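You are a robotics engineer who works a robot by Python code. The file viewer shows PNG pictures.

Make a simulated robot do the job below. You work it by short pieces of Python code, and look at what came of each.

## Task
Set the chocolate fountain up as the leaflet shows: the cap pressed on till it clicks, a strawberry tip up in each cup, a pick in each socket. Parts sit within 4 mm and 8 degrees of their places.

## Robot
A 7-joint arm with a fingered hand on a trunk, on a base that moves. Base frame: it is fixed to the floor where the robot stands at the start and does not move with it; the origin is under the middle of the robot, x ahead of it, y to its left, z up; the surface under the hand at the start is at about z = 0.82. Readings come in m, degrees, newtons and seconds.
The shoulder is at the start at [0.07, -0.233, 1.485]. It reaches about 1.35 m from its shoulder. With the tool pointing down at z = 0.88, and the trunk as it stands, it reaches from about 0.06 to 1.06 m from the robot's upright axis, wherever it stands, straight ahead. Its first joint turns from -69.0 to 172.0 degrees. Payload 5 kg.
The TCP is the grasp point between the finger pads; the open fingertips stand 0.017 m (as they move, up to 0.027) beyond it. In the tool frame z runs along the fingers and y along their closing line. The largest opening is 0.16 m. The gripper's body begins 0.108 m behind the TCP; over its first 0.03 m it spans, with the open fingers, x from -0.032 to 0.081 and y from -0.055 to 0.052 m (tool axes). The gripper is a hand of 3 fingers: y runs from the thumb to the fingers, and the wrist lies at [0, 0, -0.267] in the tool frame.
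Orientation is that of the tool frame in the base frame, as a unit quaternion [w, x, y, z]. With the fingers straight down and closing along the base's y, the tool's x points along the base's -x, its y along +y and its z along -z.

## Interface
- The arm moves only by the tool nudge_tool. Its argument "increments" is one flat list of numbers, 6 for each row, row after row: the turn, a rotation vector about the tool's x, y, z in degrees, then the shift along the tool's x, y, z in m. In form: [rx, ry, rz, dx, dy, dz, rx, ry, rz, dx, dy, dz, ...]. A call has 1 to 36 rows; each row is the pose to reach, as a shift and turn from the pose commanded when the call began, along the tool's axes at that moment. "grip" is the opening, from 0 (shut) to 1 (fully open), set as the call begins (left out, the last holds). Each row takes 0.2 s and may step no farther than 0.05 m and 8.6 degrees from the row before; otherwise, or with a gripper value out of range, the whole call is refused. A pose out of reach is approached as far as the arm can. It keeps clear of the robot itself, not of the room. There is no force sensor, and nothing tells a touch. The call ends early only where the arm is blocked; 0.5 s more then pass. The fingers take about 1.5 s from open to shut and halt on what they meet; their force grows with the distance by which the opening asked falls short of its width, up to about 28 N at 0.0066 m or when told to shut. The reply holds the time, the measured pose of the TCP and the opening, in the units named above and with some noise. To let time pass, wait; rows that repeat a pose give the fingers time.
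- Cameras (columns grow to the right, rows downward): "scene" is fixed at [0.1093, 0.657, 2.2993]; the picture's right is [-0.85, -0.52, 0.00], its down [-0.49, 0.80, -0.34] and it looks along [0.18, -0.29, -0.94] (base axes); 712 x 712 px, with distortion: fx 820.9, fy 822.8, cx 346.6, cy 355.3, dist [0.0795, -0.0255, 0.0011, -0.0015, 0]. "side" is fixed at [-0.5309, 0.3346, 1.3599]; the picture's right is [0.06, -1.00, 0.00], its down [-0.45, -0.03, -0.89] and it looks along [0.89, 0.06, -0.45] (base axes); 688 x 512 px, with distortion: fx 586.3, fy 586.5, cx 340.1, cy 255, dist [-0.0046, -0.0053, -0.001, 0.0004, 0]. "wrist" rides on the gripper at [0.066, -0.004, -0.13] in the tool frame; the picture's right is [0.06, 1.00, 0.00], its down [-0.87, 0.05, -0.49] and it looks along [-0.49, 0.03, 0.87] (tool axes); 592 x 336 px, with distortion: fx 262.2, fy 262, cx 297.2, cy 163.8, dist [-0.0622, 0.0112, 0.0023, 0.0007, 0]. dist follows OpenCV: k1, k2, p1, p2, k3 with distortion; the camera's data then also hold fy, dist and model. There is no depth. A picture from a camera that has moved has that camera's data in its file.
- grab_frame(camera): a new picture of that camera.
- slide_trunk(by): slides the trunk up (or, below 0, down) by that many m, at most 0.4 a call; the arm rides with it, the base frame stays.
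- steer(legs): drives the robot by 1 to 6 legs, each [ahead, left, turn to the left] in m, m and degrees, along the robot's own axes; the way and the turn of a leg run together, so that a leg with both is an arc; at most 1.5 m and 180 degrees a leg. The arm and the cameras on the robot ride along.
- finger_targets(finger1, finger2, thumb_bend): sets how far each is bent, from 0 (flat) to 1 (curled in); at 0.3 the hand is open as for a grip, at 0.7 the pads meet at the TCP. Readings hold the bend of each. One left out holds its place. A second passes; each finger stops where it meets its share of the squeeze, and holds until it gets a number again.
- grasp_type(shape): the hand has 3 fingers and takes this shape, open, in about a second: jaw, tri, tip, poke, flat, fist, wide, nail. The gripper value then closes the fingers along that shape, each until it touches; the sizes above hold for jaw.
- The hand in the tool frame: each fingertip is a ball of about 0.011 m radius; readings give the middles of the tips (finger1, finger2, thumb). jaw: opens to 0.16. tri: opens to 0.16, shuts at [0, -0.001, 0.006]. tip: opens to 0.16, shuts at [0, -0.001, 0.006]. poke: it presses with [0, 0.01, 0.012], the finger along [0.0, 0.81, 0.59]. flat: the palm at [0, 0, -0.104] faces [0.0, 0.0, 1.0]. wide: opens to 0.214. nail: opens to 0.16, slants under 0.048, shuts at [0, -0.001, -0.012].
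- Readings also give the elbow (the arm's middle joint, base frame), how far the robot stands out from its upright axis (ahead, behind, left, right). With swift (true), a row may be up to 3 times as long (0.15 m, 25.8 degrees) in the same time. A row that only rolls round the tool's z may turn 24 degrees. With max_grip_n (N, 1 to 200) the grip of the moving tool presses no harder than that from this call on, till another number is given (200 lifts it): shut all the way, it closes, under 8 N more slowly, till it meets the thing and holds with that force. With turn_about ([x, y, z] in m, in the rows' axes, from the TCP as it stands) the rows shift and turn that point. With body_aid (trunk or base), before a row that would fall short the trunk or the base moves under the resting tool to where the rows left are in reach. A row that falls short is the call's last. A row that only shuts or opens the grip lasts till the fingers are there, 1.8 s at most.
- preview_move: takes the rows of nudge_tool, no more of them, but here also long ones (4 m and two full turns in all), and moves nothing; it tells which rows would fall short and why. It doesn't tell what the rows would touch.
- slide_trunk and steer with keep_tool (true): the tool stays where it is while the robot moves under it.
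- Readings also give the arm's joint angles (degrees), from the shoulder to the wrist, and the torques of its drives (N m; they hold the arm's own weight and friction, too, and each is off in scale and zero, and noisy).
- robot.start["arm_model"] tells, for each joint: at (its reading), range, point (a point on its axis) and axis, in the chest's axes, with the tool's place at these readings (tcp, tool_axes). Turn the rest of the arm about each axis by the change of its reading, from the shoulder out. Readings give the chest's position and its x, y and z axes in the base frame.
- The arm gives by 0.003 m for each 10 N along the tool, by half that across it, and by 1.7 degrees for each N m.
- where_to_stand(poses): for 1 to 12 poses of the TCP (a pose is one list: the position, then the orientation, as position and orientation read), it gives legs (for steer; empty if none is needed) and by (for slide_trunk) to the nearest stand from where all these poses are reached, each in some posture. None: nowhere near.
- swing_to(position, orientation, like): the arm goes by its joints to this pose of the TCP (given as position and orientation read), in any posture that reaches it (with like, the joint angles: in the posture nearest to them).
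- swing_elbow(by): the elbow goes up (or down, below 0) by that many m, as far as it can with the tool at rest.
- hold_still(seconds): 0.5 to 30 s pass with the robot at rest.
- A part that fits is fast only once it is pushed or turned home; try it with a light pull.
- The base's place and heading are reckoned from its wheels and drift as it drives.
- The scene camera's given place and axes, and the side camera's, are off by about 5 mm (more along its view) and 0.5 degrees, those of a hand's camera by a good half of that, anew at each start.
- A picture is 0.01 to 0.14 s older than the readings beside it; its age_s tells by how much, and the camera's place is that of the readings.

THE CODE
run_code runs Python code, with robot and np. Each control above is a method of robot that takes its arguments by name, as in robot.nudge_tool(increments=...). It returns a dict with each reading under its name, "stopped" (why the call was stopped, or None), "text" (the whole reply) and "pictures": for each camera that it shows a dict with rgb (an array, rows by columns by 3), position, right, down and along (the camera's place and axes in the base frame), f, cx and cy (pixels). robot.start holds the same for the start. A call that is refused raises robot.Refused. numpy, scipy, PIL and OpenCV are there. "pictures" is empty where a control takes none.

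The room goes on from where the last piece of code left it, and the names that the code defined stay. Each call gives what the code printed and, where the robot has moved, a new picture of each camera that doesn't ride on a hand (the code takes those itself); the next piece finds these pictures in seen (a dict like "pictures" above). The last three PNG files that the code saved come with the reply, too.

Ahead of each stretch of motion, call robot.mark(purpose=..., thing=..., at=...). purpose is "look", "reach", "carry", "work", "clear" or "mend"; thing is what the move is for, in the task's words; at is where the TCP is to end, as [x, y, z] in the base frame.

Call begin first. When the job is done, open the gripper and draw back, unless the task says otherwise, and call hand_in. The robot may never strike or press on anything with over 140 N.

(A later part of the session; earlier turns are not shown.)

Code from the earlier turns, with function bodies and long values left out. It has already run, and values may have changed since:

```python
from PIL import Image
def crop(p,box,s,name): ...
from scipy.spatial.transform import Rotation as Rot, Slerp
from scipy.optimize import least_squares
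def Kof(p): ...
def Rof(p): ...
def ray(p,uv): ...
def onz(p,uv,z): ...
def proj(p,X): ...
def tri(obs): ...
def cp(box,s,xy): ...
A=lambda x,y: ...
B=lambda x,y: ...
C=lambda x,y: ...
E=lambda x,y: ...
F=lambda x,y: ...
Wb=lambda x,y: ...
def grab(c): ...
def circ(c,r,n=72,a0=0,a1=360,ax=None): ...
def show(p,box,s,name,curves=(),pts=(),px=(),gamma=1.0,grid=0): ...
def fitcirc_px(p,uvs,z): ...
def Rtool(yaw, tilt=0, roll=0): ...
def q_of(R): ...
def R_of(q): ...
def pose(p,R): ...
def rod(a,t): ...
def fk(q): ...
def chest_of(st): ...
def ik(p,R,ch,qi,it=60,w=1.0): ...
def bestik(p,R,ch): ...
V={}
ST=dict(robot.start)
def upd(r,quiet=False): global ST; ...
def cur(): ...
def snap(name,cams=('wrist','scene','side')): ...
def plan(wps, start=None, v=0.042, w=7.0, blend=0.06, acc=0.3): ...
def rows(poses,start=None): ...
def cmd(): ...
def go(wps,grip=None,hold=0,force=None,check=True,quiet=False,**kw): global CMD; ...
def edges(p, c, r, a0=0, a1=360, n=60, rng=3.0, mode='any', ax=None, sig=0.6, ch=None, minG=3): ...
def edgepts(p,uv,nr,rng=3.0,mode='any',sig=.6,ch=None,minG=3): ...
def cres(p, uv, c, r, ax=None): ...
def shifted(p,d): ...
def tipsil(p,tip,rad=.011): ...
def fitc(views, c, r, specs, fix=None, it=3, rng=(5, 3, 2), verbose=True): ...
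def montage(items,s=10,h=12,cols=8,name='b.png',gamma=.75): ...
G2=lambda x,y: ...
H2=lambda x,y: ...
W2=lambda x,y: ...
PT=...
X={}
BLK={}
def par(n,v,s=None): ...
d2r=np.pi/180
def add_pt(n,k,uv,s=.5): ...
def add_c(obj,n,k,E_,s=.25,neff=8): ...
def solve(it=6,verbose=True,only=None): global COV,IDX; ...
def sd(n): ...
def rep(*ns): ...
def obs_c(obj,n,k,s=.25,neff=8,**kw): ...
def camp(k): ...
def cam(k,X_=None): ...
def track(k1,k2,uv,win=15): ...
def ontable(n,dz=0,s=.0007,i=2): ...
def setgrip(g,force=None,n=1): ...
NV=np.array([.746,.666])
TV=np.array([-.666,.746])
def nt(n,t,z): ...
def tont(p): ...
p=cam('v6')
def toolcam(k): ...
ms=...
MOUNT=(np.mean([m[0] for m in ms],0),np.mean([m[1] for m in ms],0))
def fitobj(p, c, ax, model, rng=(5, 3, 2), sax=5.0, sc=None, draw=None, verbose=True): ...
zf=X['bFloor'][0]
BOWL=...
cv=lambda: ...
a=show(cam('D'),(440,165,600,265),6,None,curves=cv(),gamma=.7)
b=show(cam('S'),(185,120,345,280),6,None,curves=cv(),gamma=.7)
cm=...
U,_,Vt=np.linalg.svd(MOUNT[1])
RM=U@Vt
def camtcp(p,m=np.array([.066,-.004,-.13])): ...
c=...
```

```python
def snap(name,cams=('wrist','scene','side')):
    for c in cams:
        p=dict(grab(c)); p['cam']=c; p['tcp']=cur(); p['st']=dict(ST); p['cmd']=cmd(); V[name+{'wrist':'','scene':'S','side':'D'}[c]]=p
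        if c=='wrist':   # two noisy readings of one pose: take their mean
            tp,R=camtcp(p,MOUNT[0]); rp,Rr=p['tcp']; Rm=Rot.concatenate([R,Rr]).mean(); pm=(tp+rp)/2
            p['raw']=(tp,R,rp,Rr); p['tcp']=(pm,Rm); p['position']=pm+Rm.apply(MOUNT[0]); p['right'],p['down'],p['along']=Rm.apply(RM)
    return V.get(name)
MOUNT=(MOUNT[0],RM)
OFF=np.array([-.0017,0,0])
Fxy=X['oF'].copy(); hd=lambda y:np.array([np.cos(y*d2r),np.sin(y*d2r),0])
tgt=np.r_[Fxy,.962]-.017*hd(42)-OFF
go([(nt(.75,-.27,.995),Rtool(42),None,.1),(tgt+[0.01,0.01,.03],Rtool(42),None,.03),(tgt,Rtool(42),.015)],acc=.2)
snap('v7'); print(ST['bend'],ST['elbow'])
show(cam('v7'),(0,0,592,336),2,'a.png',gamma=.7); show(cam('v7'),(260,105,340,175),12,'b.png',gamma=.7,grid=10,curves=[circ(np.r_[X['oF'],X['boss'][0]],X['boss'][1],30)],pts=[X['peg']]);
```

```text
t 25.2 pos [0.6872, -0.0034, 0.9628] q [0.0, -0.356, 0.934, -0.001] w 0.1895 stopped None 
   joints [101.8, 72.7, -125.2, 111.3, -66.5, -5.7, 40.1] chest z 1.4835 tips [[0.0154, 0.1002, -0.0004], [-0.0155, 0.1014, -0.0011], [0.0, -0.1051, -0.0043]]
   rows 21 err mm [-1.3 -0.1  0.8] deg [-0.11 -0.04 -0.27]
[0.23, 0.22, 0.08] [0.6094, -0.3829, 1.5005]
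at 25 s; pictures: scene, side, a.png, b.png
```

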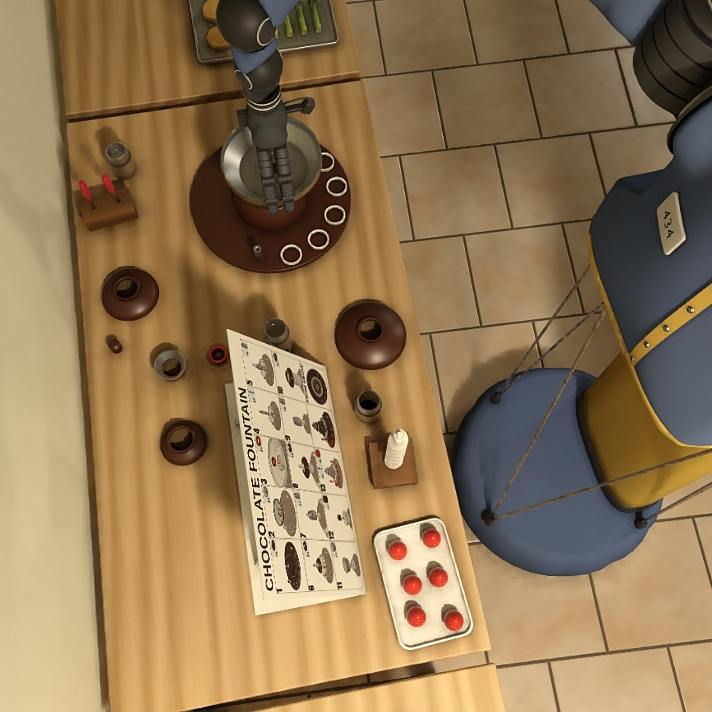

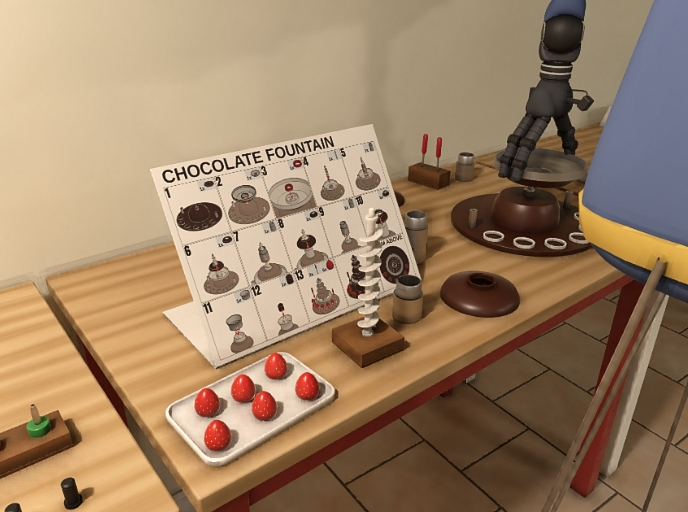

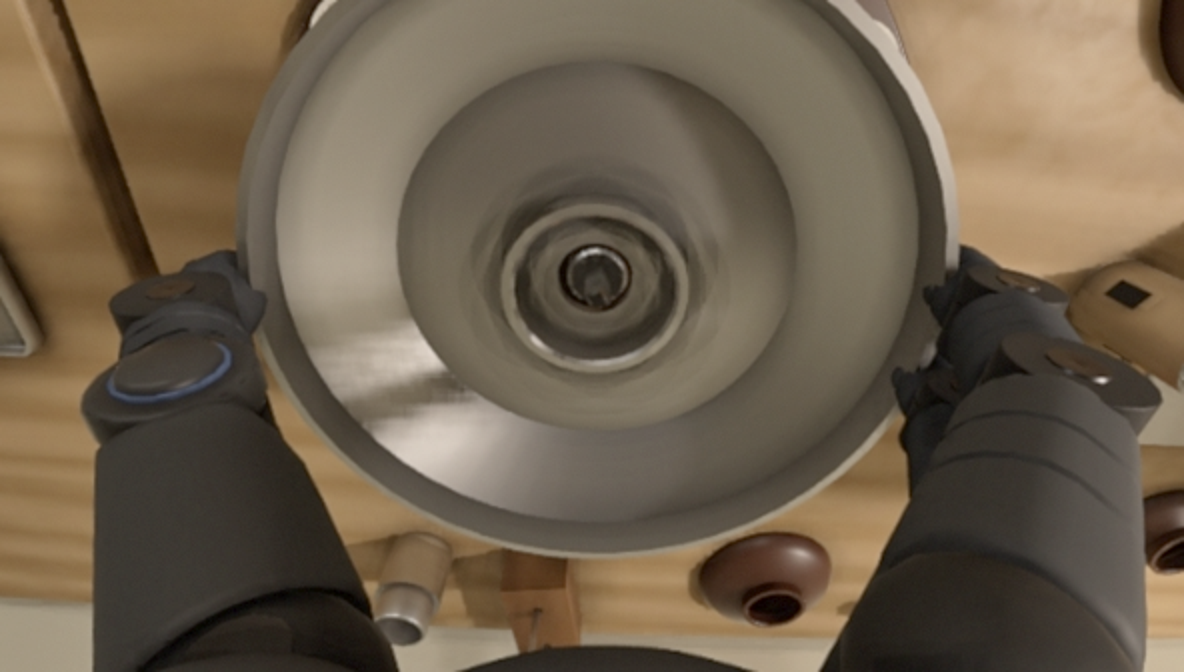

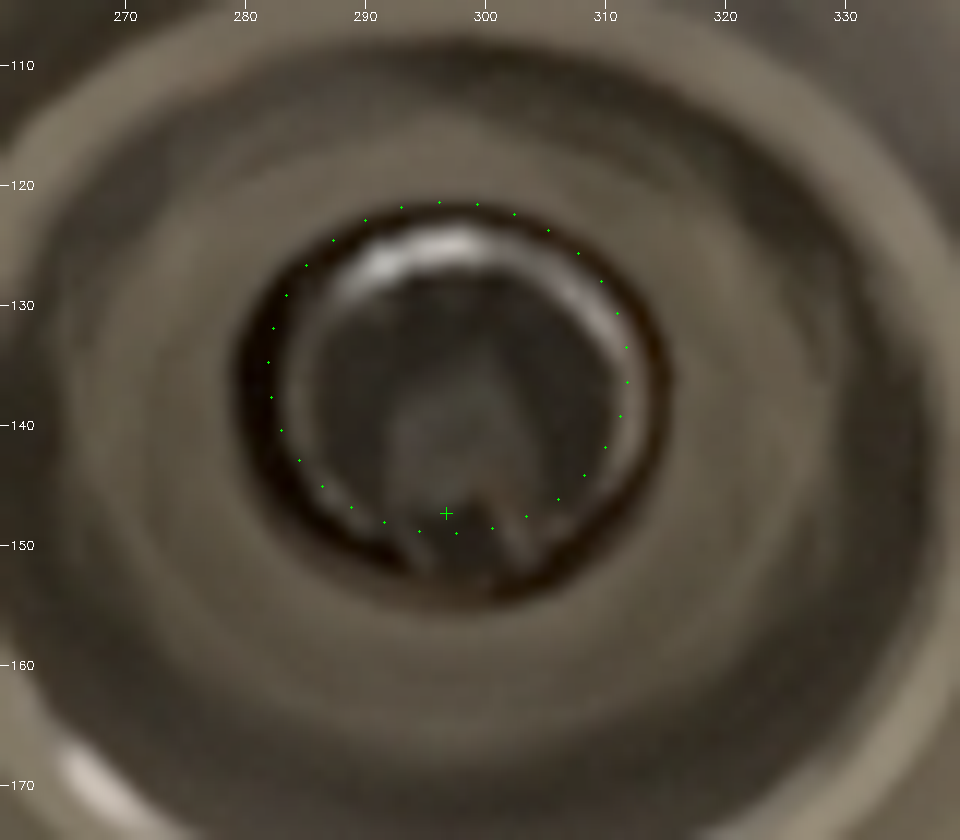

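```python
hb=fitobj(toolcam('v7'),(-.002,0,.026),(0,0,-1),BOWL)
p=cam('v7'); c0=onz(p,np.array([298.3,138.7]),X['boss'][0]); print(c0)
par('bossT',[X['boss'][0]+.001,.010])
e=edges(p,c0,.0102,rng=2,mode='out',a0=0,a1=360,minG=2); add_c('oF','bossT','v7',e,.3)
BLK[('t','bossT','z')]=(['boss','bossT'],lambda X_:np.array([(X_['bossT'][0]-X_['boss'][0]-.001)/.0005]),1.)
add_pt('peg','v7',(298.6,150.2),.8)
solve(); rep('oF','bossT','boss','peg','hTop','zt')
show(cam('v7'),(260,105,340,175),8,'b.png',gamma=.7,px=e,curves=[circ(np.r_[X['oF'],X['bossT'][0]],X['bossT'][1],30)],pts=[X['peg']])
def truepose(k):
    q=cam(k); t=toolcam(k); R=Rot.from_matrix(Rof(q).T@Rof(t)); return np.array(q['position'])-R.apply(t['position']),R
tp,R=truepose('v7'); hole=tp+R.apply(hb[0]); print('hole now',hole,'axis',R.apply(hb[1]))
dlt=np.r_[X['oF'],X['bossT'][0]+.003+.005]-hole; print(dlt)
```

```text
centre [-0.002 -0.     0.026] axis [ 0. -0. -1.] n [58, 46, 42] mad 0.40
[0.7005 0.011  0.8966]
cost 109.4 it 4
wrist [ 0.5  0.7 -2.1] [ 0.05 -0.06 -0.02] +- [1.4 1.4 2.1] [0.12 0.11 0.11]
scene [-1.8  4.3  4.6] [-0.25 -0.06 -0.16] +- [3.8 3.4 2.8] [0.13 0.14 0.18]
side [ 0.5  4.4 -1.5] [-0.47 -0.1  -0.26] +- [3.3 3.4 3. ] [0.17 0.17 0.18]
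bad [(('lfTR', 'D'), 2.0)]
oF         [0.699  0.0104] +- [1.4 1.5]
bossT      [0.8992 0.0103] +- [2.6 0.1]
boss       [0.8982 0.0121] +- [2.6 0.2]
peg        [0.699  0.0105 0.9203] +- [1.5 1.5 2.6]
hTop       [0.8851 0.0593] +- [2.5 0.3]
zt         [0.82] +- [2.4]
hole now [ 0.6889 -0.0017  0.9362] axis [-0.0006  0.002   1.    ]
[ 0.0101  0.0121 -0.029 ]
at 25 s; pictures: b.png
```

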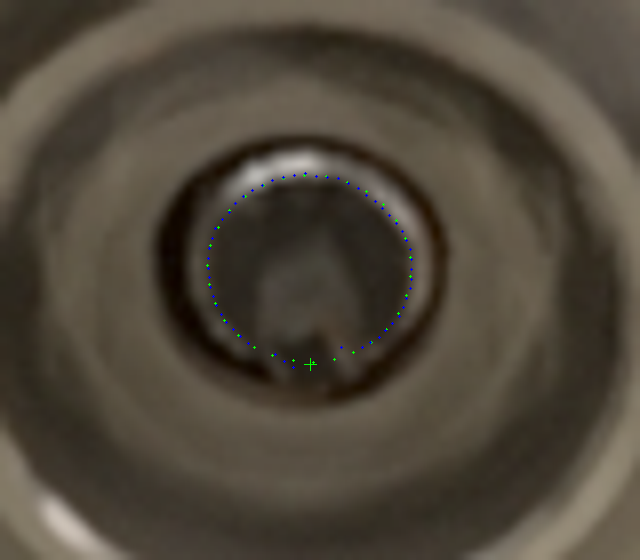

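```python
_ls=least_squares
def least_squares(f,x,**kw):
    def jac(x):
        r=f(x); return np.array([(f(x+np.eye(len(x))[i]*2e-6)-r)/2e-6 for i in range(len(x))]).T
    return _ls(f,np.array(x,float),jac=jac,**kw)
zf=X['bFloor'][0]
BOWL=[(0,X['bFloor'][1],dict()),(X['bCol'][0]-zf,X['bCol'][1],dict(mode='ridge',rng=3)),(X['bBand'][0]-zf,X['bBand'][1],dict())]
for k in ['v4','v6','v7']: hb=fitobj(toolcam(k),(-.002,0,.026),(0,0,-1),BOWL)
tp,R=truepose('v7'); hole=tp+R.apply(hb[0]); ax=R.apply(hb[1]); print('hole now',hole,'axis',ax)
def level(ax): v=np.cross(ax,[0,0,1]); return Rot.from_rotvec(v/max(np.linalg.norm(v),1e-9)*np.arctan2(np.linalg.norm(v),ax[2]))
def aim(k,pt_tool,ax_tool,target,lev=1.0):
    # commanded pose that brings the held point to the target with its axis upright, relative to view k
    tp,R=truepose(k); cp_,cR=V[k]['cmd']; dR=Rot.from_rotvec(level(R.apply(ax_tool)).as_rotvec()*lev)
    return cp_+(np.array(target)-(dR*R).apply(pt_tool)-tp),dR*cR
P,Rn=aim('v7',hb[0],hb[1],np.r_[X['oF'],X['bossT'][0]+.008]); print(P,cmd()[0])
go([(P+[0,0,.022],Rn,.012,.006),(P,Rn,.01)],acc=.2)
snap('v8'); hb=fitobj(toolcam('v8'),hb[0],hb[1],BOWL)
show(cam('v8'),(260,105,340,175),12,'b.png',gamma=.7,grid=10,curves=[circ(np.r_[X['oF'],X['bossT'][0]],X['bossT'][1],30)],pts=[X['peg']]);
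```

```text
centre [-0.0017 -0.0003  0.0239] axis [ 0.0003 -0.0034 -1.    ] n [54, 50, 48] mad 0.14
centre [-0.0016  0.0007  0.0257] axis [-0.0124 -0.0115 -0.9999] n [57, 53, 47] mad 0.13
centre [-0.0017  0.0006  0.0259] axis [-0.0163 -0.0127 -0.9998] n [56, 43, 45] mad 0.12
hole now [ 0.6883 -0.0014  0.9363] axis [0.02   0.0034 0.9998]
[0.6987 0.0084 0.9329] [ 0.6885 -0.0033  0.962 ]
t 26.5 pos [0.6977, 0.0085, 0.9348] q [0.009, -0.357, 0.934, -0.003] w 0.1896 stopped None 
   joints [95.4, 70.9, -121.7, 108.4, -64.0, -7.9, 39.2] chest z 1.488 tips [[0.0149, 0.1009, -0.0015], [-0.0155, 0.1014, -0.0011], [0.0, -0.1051, -0.0043]]
   rows 5 err mm [-1.   0.1  1.9] deg [-0.14  0.06 -0.16]
centre [-0.0017  0.0007  0.0259] axis [-0.0164 -0.0124 -0.9998] n [54, 43, 42] mad 0.16
at 27 s; pictures: scene, side, b.png
```

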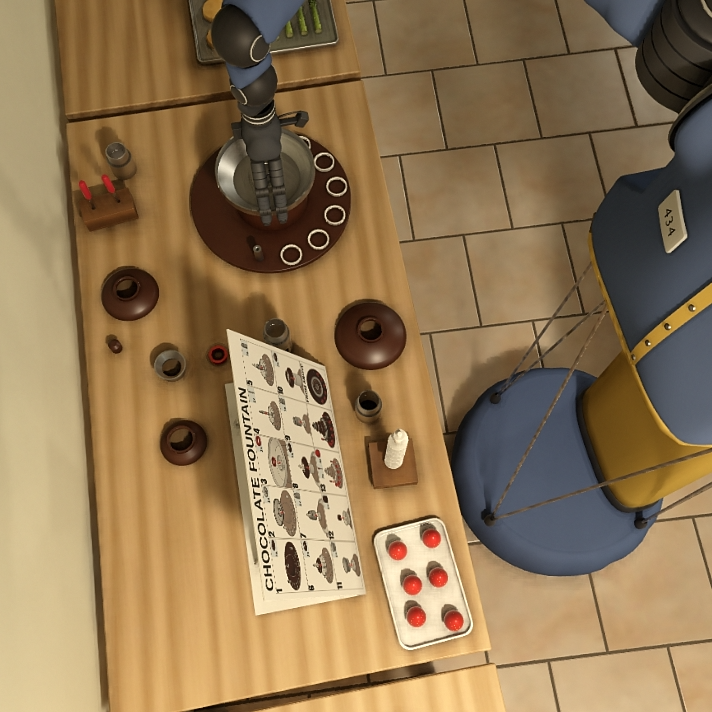

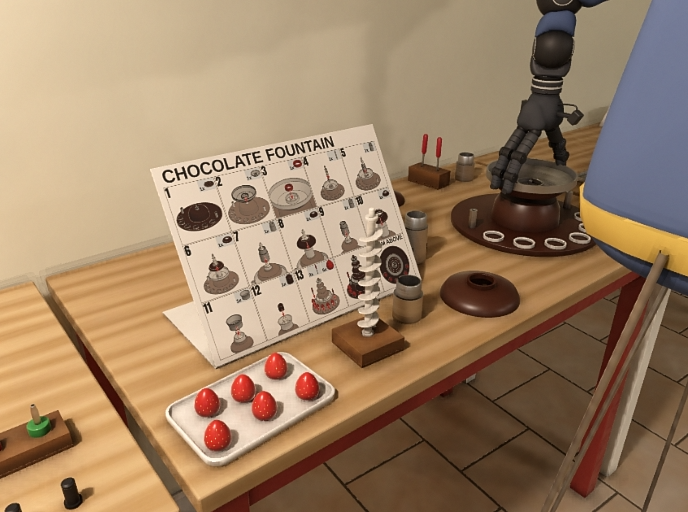

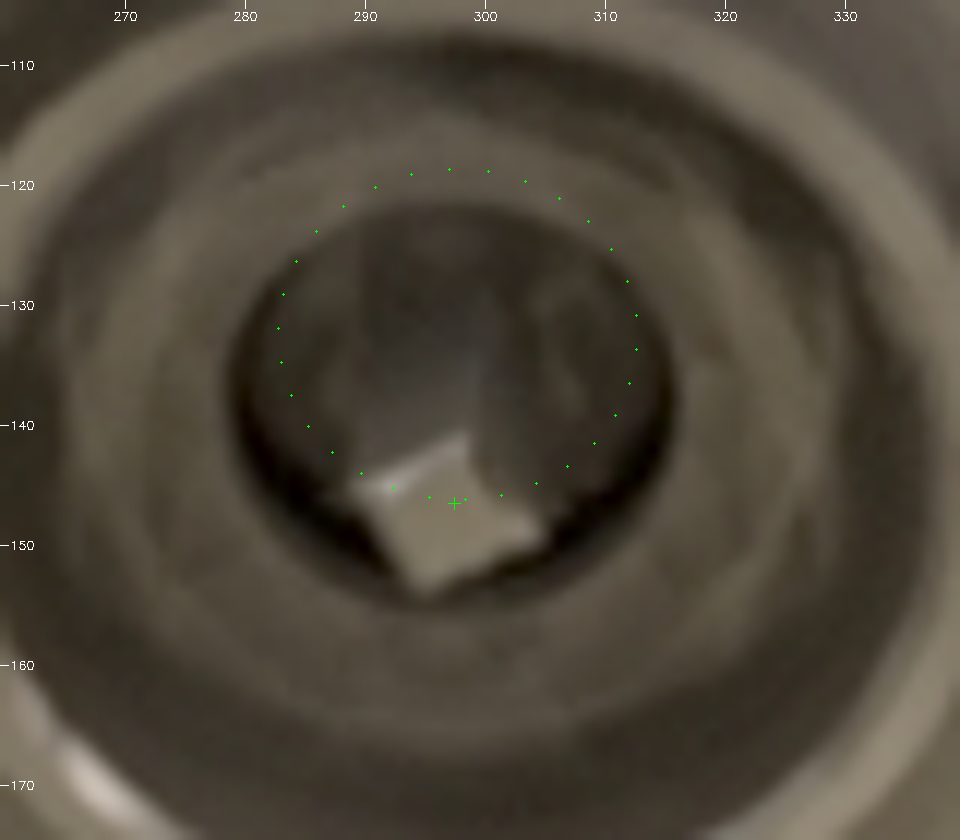

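```python
pc=np.array([(288.7,145.0),(298.7,140.5),(305,149.5),(295,154.3)])
add_pt('peg','v8',pc.mean(0),.4); solve(); rep('oF','bossT','peg','hTop','zt'); print(X['e_v7'],X['e_v8'])
q=onz(cam('v8'),pc,X['peg'][2]-.001); dd=np.roll(q,-1,0)-q; print('sides',np.linalg.norm(dd,axis=1),np.degrees(np.arctan2(dd[:,1],dd[:,0]))%90)
PEGANG=np.mean(np.degrees(np.arctan2(dd[:,1],dd[:,0]))%90)
P,Rn=aim('v8',hb[0],hb[1],np.r_[X['oF'],X['hTop'][0]+.003]); print(P,cmd()[0])
c=cmd()[0]
go([(np.r_[P[:2],c[2]-.003],Rn,.004,.001),(P+[0,0,.001],Rn,.006)],acc=.2)
snap('v9'); hb2=fitobj(toolcam('v9'),hb[0],hb[1],BOWL); print(ST['joint torques'])
show(cam('v9'),(240,90,360,190),8,'b.png',gamma=.7,grid=10,curves=[circ(np.r_[X['oF'],X['bossT'][0]],X['bossT'][1],30)],pts=[X['peg']]);
```

```text
cost 109.4 it 4
wrist [ 0.6  0.7 -2.1] [ 0.04 -0.05 -0.03] +- [1.4 1.4 2.1] [0.12 0.11 0.11]
scene [-1.8  4.4  4.5] [-0.24 -0.07 -0.17] +- [3.8 3.4 2.8] [0.13 0.14 0.18]
side [ 0.5  4.4 -1.5] [-0.47 -0.11 -0.27] +- [3.3 3.4 3. ] [0.17 0.17 0.17]
bad [(('lfTR', 'D'), 2.0)]
oF         [0.6993 0.0105] +- [1.4 1.5]
bossT      [0.8992 0.0103] +- [2.6 0.1]
peg        [0.6993 0.0106 0.9205] +- [1.4 1.5 2.6]
hTop       [0.8852 0.0593] +- [2.5 0.3]
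zt         [0.8201] +- [2.4]
[-0.0001  0.      0.     -0.0001 -0.0003 -0.    ] [ 0.0001 -0.0001 -0.      0.0003  0.0002  0.    ]
sides [0.0069 0.0073 0.0071 0.0075] [72.0979 78.0622 74.2342 76.2033]
[0.6989 0.0086 0.9121] [0.6987 0.0084 0.9329]
t 27.5 pos [0.6964, 0.0082, 0.9177] q [0.012, -0.357, 0.934, -0.003] w 0.1903 stopped None 
   joints [93.6, 70.5, -121.7, 107.6, -62.1, -8.8, 38.7] chest z 1.4882 tips [[0.0145, 0.1002, -0.0012], [-0.0155, 0.1014, -0.0011], [0.0001, -0.106, -0.0045]]
   rows 4 err mm [-2.5 -0.4  4.6] deg [-0.07 -0.09 -0.16]
centre [-0.0015  0.0005  0.0255] axis [-0.0211 -0.012  -0.9997] n [54, 51, 44] mad 0.16
[34.28, -4.19, 16.05, 1.77, 1.23, -0.54, -0.04]
at 28 s; pictures: scene, side, b.png
```

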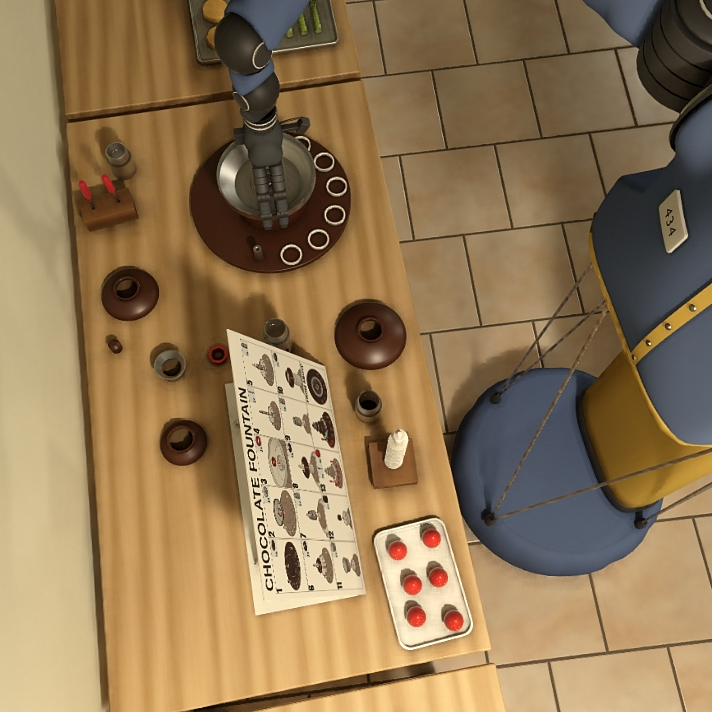

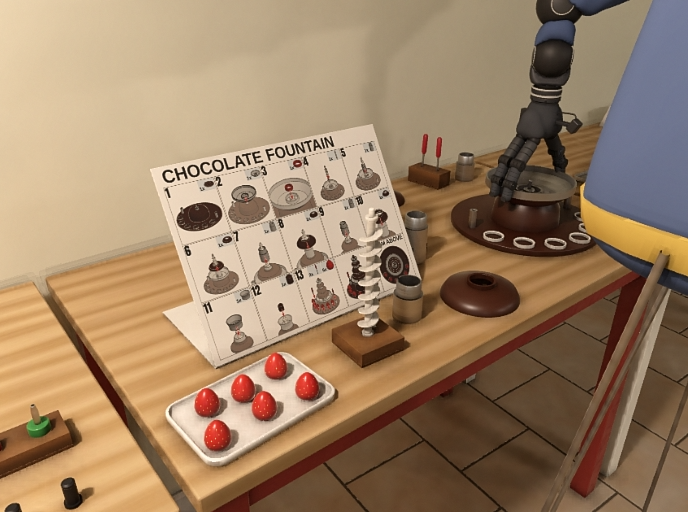

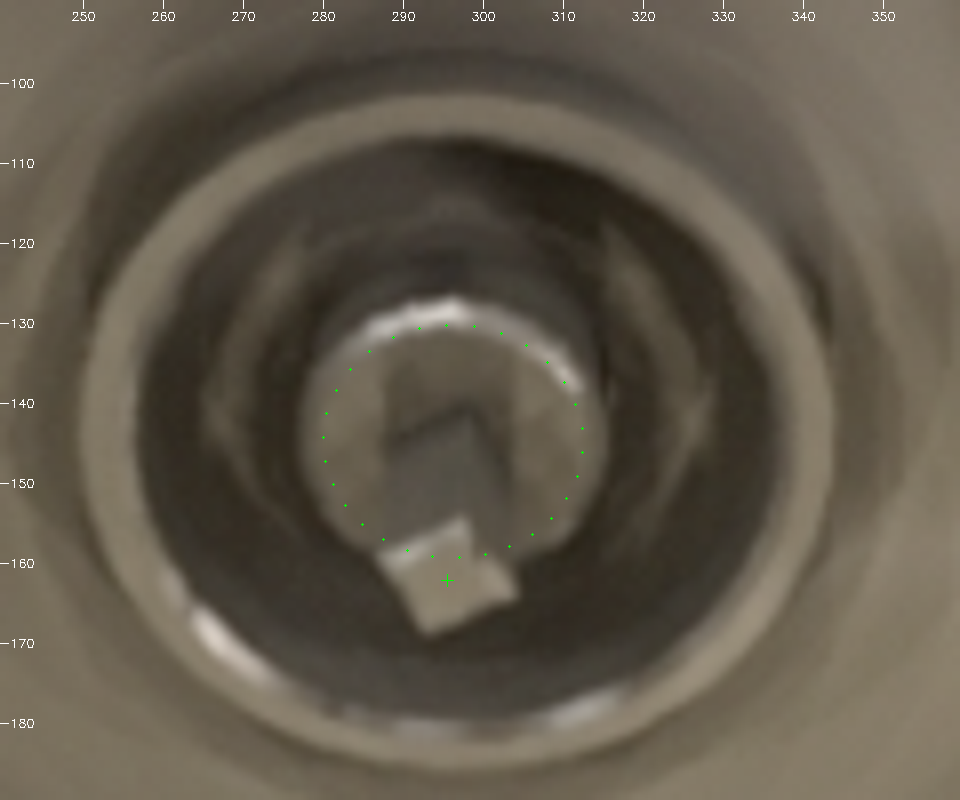

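```python
print(V['v8']['st']['joint torques'])
tp,R=truepose('v9'); print('floor',tp+R.apply(hb2[0]),R.apply(hb2[1]))
robot.mark(purpose='clear',thing='bowl',at=[0.70,0.01,0.99])
c,Rc=cmd()
go([(c+[0,0,.002],Rc)],grip=1.0,hold=3)
snap('v10'); hb3=fitobj(toolcam('v10'),hb[0],hb[1],BOWL)
tp,R=truepose('v10'); print('floor',tp+R.apply(hb3[0]),R.apply(hb3[1]))
show(cam('v10'),(240,90,360,190),6,'b.png',gamma=.7,grid=10,curves=[circ(np.r_[X['oF'],X['bossT'][0]],X['bossT'][1],30)],pts=[X['peg']])
show(cam('v10D'),(470,150,590,240),9,'a.png',gamma=.6,curves=[circ(np.r_[X['oF'],X['hTop'][0]],.065,60)]);
```

```text
[35.26, -3.43, 18.1, 1.27, 0.08, -0.27, 0.03]
floor [0.698  0.0098 0.8926] [-0.0004  0.001   1.    ]
t 28.8 pos [0.6967, 0.0099, 0.9167] q [0.012, -0.357, 0.934, -0.004] w 0.2133 stopped None 
   joints [93.5, 70.4, -121.7, 107.5, -62.1, -8.8, 38.7] chest z 1.488 tips [[0.015, 0.1171, -0.0111], [-0.015, 0.118, -0.0108], [-0.0009, -0.119, -0.0155]]
   rows 4 err mm [-2.2  1.3  1.6] deg [-0.17 -0.13 -0.17]
centre [-0.0001  0.0002  0.0247] axis [-0.0233 -0.0124 -0.9997] n [52, 49, 43] mad 0.13
floor [0.6979 0.0106 0.8918] [0.0008 0.0037 1.    ]
at 29 s; pictures: scene, side, b.png, a.png
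```

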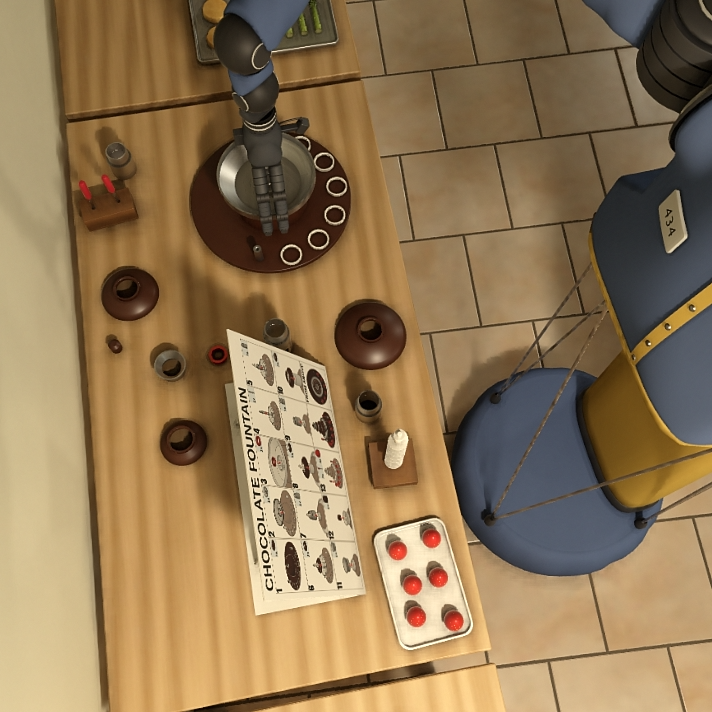

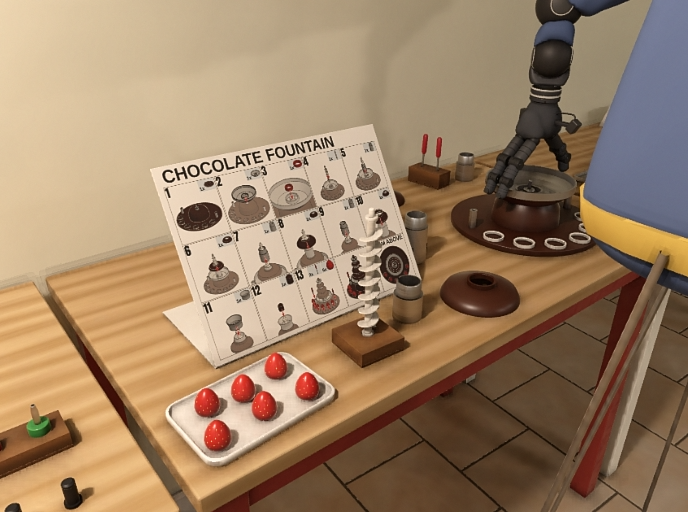

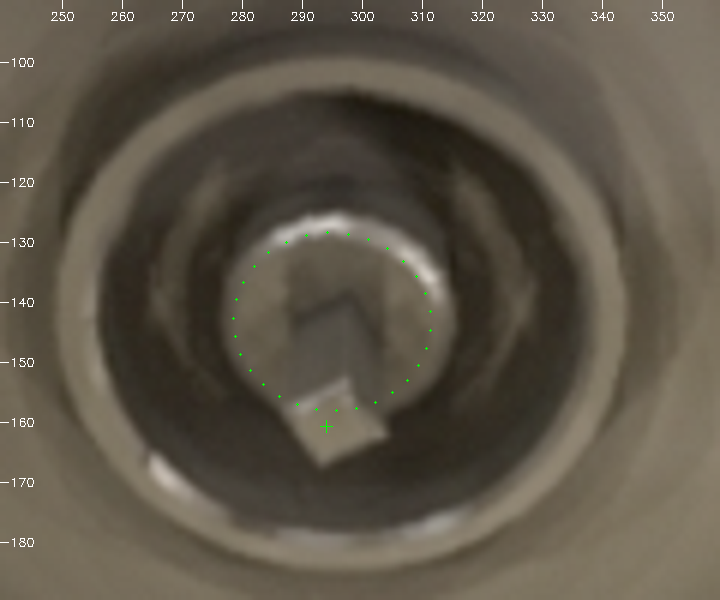

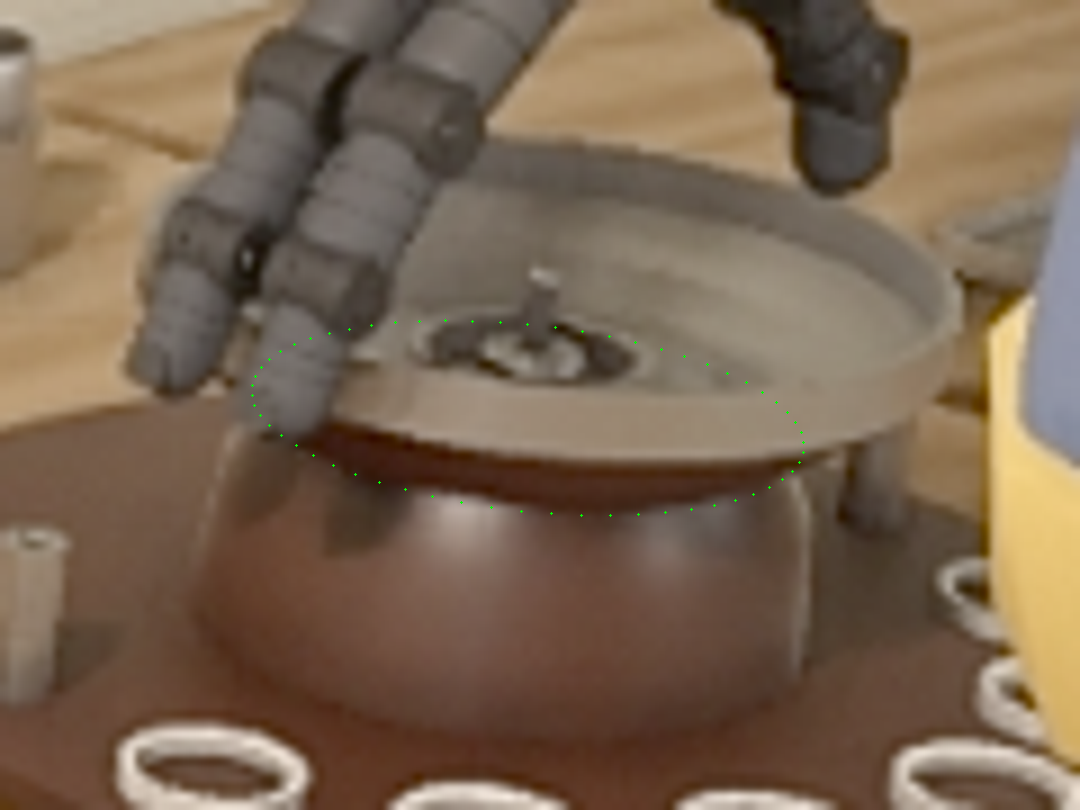

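```python
add_pt('peg','v9',np.array([(286.8,158.8),(298,154),(304.6,164.3),(293,169.2)]).mean(0),.4)
par('oB2',X['oF']); BLK[('t','oB2','oF')]=(['oB2','oF'],lambda X_:(X_['oB2']-X_['oF'])/.0007,1.)
dz=.892-X['bFloor'][0]
for n in ['bRim','bFloor','bCol','bBand']:
    par(n+'2',X[n]+[dz,0])
    BLK[('t',n,'same')]=([n,n+'2','bFloor','bFloor2'],lambda X_,n=n:np.array([(X_[n][1]-X_[n+'2'][1])/.0002,(X_[n][0]-X_['bFloor'][0]-X_[n+'2'][0]+X_['bFloor2'][0])/.0002]),1.) if 'Floor' not in n else ([n,n+'2'],lambda X_:np.array([(X_['bFloor'][1]-X_['bFloor2'][1])/.0002]),1.)
BLK[('t','bFloor','same')]=(['bFloor','bFloor2'],lambda X_:np.array([(X_['bFloor'][1]-X_['bFloor2'][1])/.0002]),1.)
def obs_bowl(k,rng=3):
    return np.vstack([obs_c('oB2','bCol2',k,mode='ridge',rng=rng),obs_c('oB2','bFloor2',k,s=.35,rng=rng),obs_c('oB2','bBand2',k,s=.35,rng=rng)])
obs_bowl('v10')
robot.mark(purpose='clear',thing='bowl',at=[0.69,0.06,1.0])
c,Rc=cmd()
go([(c+[0,0,.055],Rc,None,.02),((.69,.05,1.0),Rtool(42))])
snap('v11')
robot.mark(purpose='reach',thing='red ring',at=[0.593,0.341,0.835])
upd(robot.grasp_type(shape='jaw'))
e=obs_bowl('v11'); solve(); rep('oF','oB2','bFloor2','bRim2','hTop','bossT','peg','zt','bFloor')
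show(cam('v11'),(0,0,592,336),2.5,'a.png',px=e,gamma=.7,grid=50);
```

```text
t 30.4 pos [0.6877, 0.0509, 1.0028] q [0.001, -0.359, 0.933, 0.0] w 0.2137 stopped None 
   joints [100.5, 68.6, -118.7, 110.5, -71.2, -3.4, 43.9] chest z 1.4831 tips [[0.0158, 0.1187, -0.0125], [-0.0155, 0.1179, -0.0126], [-0.0009, -0.119, -0.0155]]
   rows 6 err mm [-2.3  0.9  2.8] deg [ 0.04 -0.11  0.09]
t 31.3 pos [0.6882, 0.0503, 1.0021] q [0.0, -0.359, 0.933, -0.001] w 0.1596 stopped None 
   joints [100.5, 68.6, -118.7, 110.5, -71.2, -3.3, 43.9] chest z 1.4831 tips [[0.0152, 0.0917, 0.0065], [-0.0151, 0.0919, 0.0056], [0.0, -0.0919, 0.0037]]
cost 166.3 it 4
wrist [ 0.1  0.7 -1.9] [0.01 0.01 0.  ] +- [1.3 1.4 2.1] [0.1  0.09 0.1 ]
scene [-1.7  3.5  4. ] [-0.27 -0.08 -0.15] +- [3.8 3.3 2.7] [0.12 0.14 0.18]
side [ 0.3  4.3 -1.6] [-0.47 -0.1  -0.3 ] +- [3.3 3.4 3. ] [0.16 0.17 0.17]
bad [(('lfTR', 'D'), 1.8), (('bCol2', 'v11'), 4.1)]
oF         [0.6993 0.0104] +- [1.3 1.4]
oB2        [0.6986 0.0107] +- [1.3 1.4]
bFloor2    [0.8917 0.065 ] +- [2.3 0.2]
bRim2      [0.9278 0.0927] +- [2.3 0.3]
hTop       [0.8852 0.0593] +- [2.4 0.3]
bossT      [0.8994 0.0102] +- [2.5 0.1]
peg        [0.6993 0.0105 0.9206] +- [1.3 1.4 2.4]
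zt         [0.8196] +- [2.4]
bFloor     [0.8227 0.065 ] +- [2.3 0.2]
at 31 s; pictures: scene, side, a.png
```

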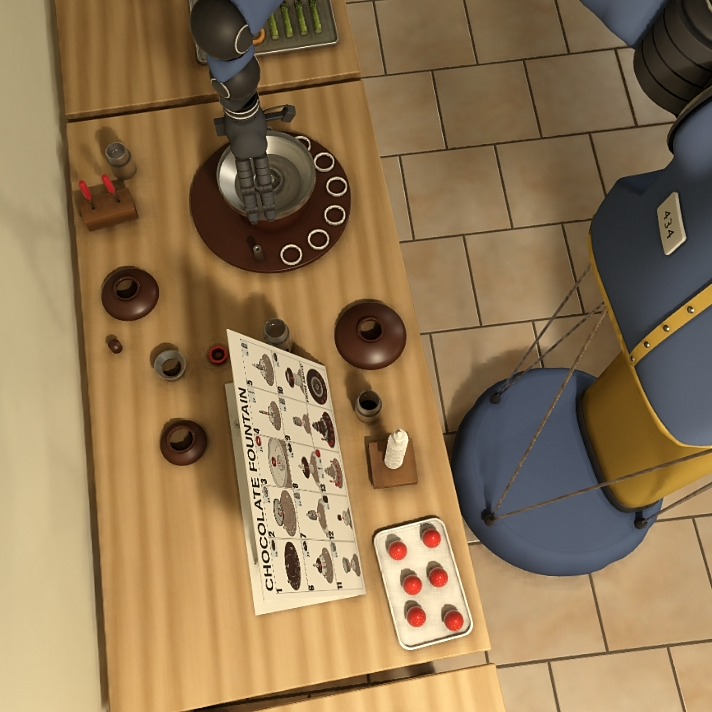

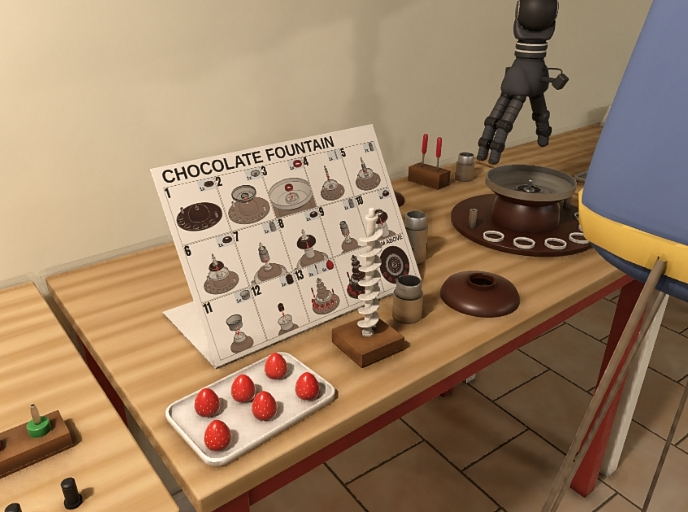

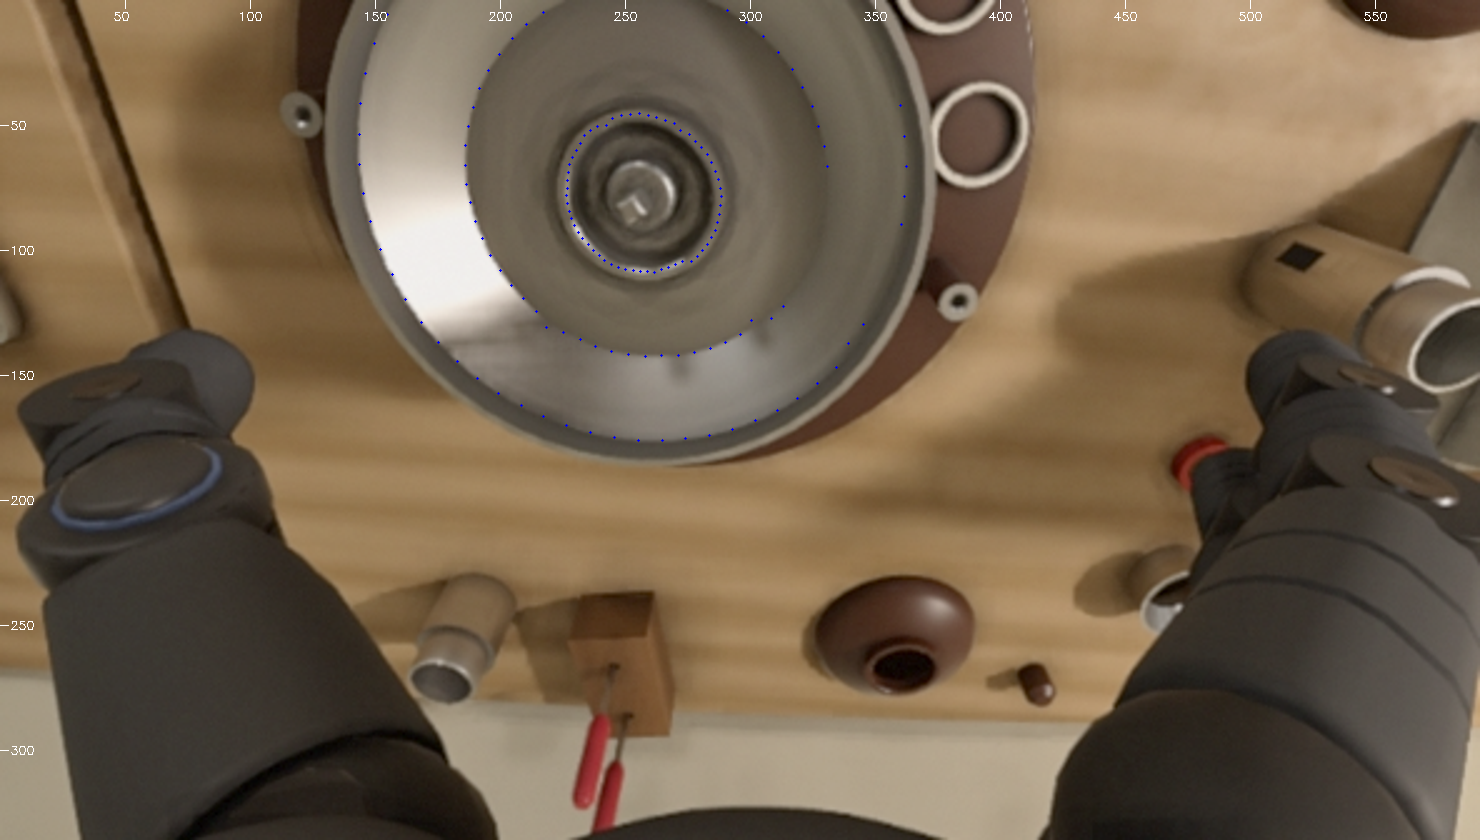

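```python
del BLK[('c','bCol2','v11')]
add_pt('sockA','v11',Wb(959,301),.4); add_pt('sockB','v11',Wb(302,115),.4); add_pt('cup1','v11',Wb(980,135),.6); add_pt('ph2','v11',Wb(614,667),.6); add_pt('ph1','v11',Wb(627,716),.7)
solve(); rep('oF','sockA','sockB','ring','ph1','ph2','zt')
OFF=np.array([-.002,.0003,.0015])
go([(nt(.62,-.29,.985),Rtool(42)),(nt(.665,-.185,.905),Rtool(42))],grip=.4)
snap('v12'); show(cam('v12'),(0,0,592,336),2.5,'a.png',gamma=.7,grid=50);
```

```text
cost 143.3 it 3
wrist [-0.4  0.7 -1.6] [-0.03 -0.01 -0.01] +- [1.3 1.4 2.1] [0.1  0.09 0.09]
scene [-0.5  4.6  3.4] [-0.2  -0.13 -0.17] +- [3.7 3.3 2.6] [0.12 0.14 0.18]
side [-0.5  2.9 -1.2] [-0.55 -0.02 -0.41] +- [3.3 3.1 2.9] [0.15 0.17 0.16]
bad []
oF         [0.6996 0.0098] +- [1.3 1.3]
sockA      [0.6426 0.1338 0.87  ] +- [1.3 1.4 2.3]
sockB      [ 0.7752 -0.1016  0.8707] +- [1.8 1.6 3.1]
ring       [0.5941 0.3429 0.8308] +- [2.1 1.9 3.9]
ph1        [0.9707 0.2279 0.8565] +- [1.9 1.6 2.6]
ph2        [0.9387 0.1898 0.857 ] +- [1.8 1.6 2.6]
zt         [0.8192] +- [2.4]
t 33.9 pos [0.6188, 0.305, 0.906] q [0.0, -0.359, 0.933, -0.001] w 0.0638 stopped None 
   joints [88.4, 40.6, -115.4, 95.1, -64.0, -3.8, 57.3] chest z 1.489 tips [[0.0146, 0.0422, 0.0056], [-0.0147, 0.0415, 0.0063], [-0.0007, -0.0441, 0.0049]]
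   rows 10 err mm [-0.5  0.1  1. ] deg [-0.11 -0.04  0.09]
at 34 s; pictures: scene, side, a.png
```

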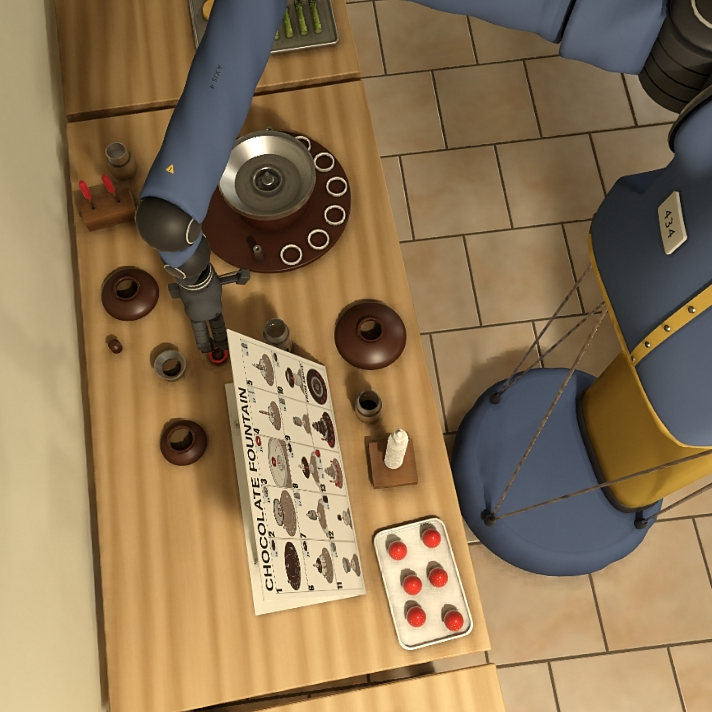

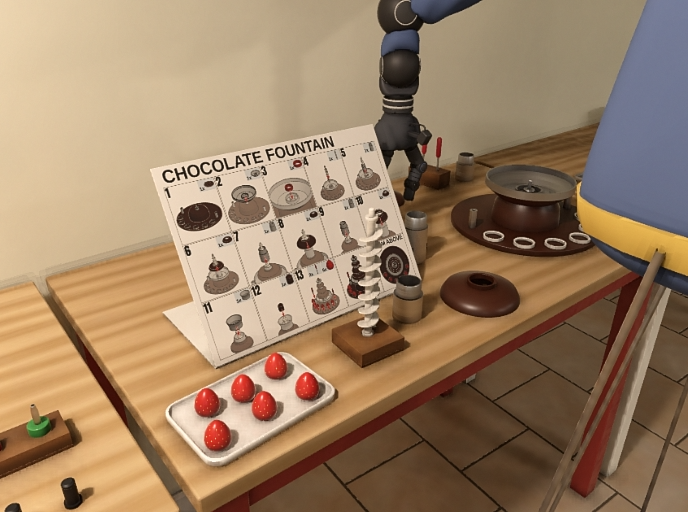

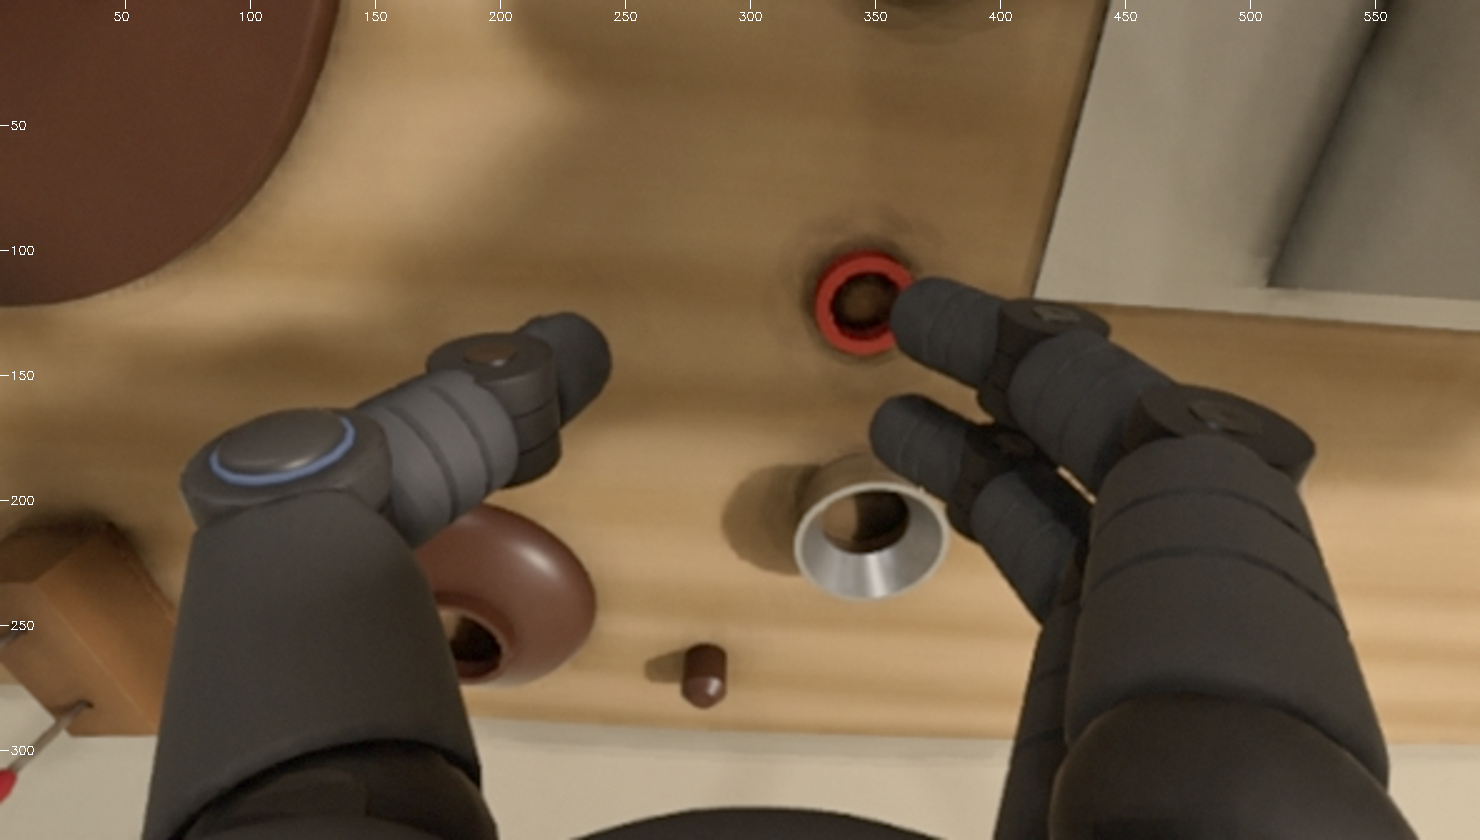

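```python
for k in list(BLK):
    if k[1] in('ring','crown'): del BLK[k]
del PT['ring'],PT['crown']
print(onz(cam('v12'),Wb(866,305),.828),onz(cam('v12'),Wb(871,541),.855))
par('oRing',onz(cam('v12'),Wb(866,305),.828)[:2]); par('rIn',[.828,.0128]); par('rOut',[.828,.018]); par('rBot',[.8195,.018])
RED=(1,-1,0)
for it in range(2):
    E_={}
    E_['v12']=np.vstack([obs_c('oRing','rIn','v12',mode='out',rng=2.5,a0=170,a1=450),obs_c('oRing','rOut','v12',mode='in',ch=RED,rng=2.5,a0=-60,a1=90),obs_c('oRing','rBot','v12',mode='in',ch=RED,rng=2.5,a0=175,a1=280)])
    E_['v2']=np.vstack([obs_c('oRing','rIn','v2',mode='out',ch=RED,rng=1.5,s=.4)])
    E_['S']=np.vstack([obs_c('oRing','rIn','S',mode='out',ch=RED,rng=1.5,s=.4)])
    BLK[('t','rBot','r')]=(['rBot','rOut'],lambda X_:np.array([(X_['rBot'][1]-X_['rOut'][1])/.0001]),1.); ontable('rBot',0,.0003,0)
    solve(6,False)
par('oCrown',onz(cam('v12'),Wb(871,541),.855)[:2]); par('cTop',[.855,.029])
for it in range(2):
    ec=[obs_c('oCrown','cTop',k,mode='ridge',ch=(0,0,1),rng=3-it) for k in ['v12','v2','v0S']]; solve(6,it==1)
rep('oRing','rIn','rOut','rBot','oCrown','cTop','zt')
a=show(cam('v12'),(315,90,375,150),10,None,px=E_['v12'],gamma=.6); b=show(cam('v12'),(310,175,390,250),8,None,px=ec[0],gamma=.7); c=show(cam('v12'),(265,250,300,290),15,None,gamma=.6,grid=10)
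Image.fromarray(np.hstack([a,b,c])).save('a.png')
```

```text
[0.5963 0.3406 0.828 ] [0.6484 0.4008 0.855 ]
cost 258.5 it 5
wrist [-0.2  0.9 -0.9] [-0.01 -0.03 -0.05] +- [1.3 1.4 2.1] [0.1  0.09 0.08]
scene [0.5 4.2 3.4] [-0.22 -0.18 -0.15] +- [3.6 3.2 2.6] [0.12 0.13 0.17]
side [-0.9  2.8 -0.6] [-0.56 -0.02 -0.42] +- [3.3 3.1 2.9] [0.15 0.17 0.16]
bad [(('lfTR', 'D'), 1.8), (('rBot', 'v12'), 2.0), (('cTop', 'v2'), 3.9), (('cTop', 'v0S'), 3.2)]
oRing      [0.596 0.342] +- [1.3 1.3]
rIn        [0.8262 0.0123] +- [2.3 0.1]
rOut       [0.827  0.0168] +- [2.4 0.1]
rBot       [0.8193 0.0168] +- [2.3 0.1]
oCrown     [0.6499 0.4059] +- [1.3 1.3]
cTop       [0.8506 0.0271] +- [2.3 0.1]
zt         [0.8192] +- [2.3]
at 34 s; pictures: a.png
```

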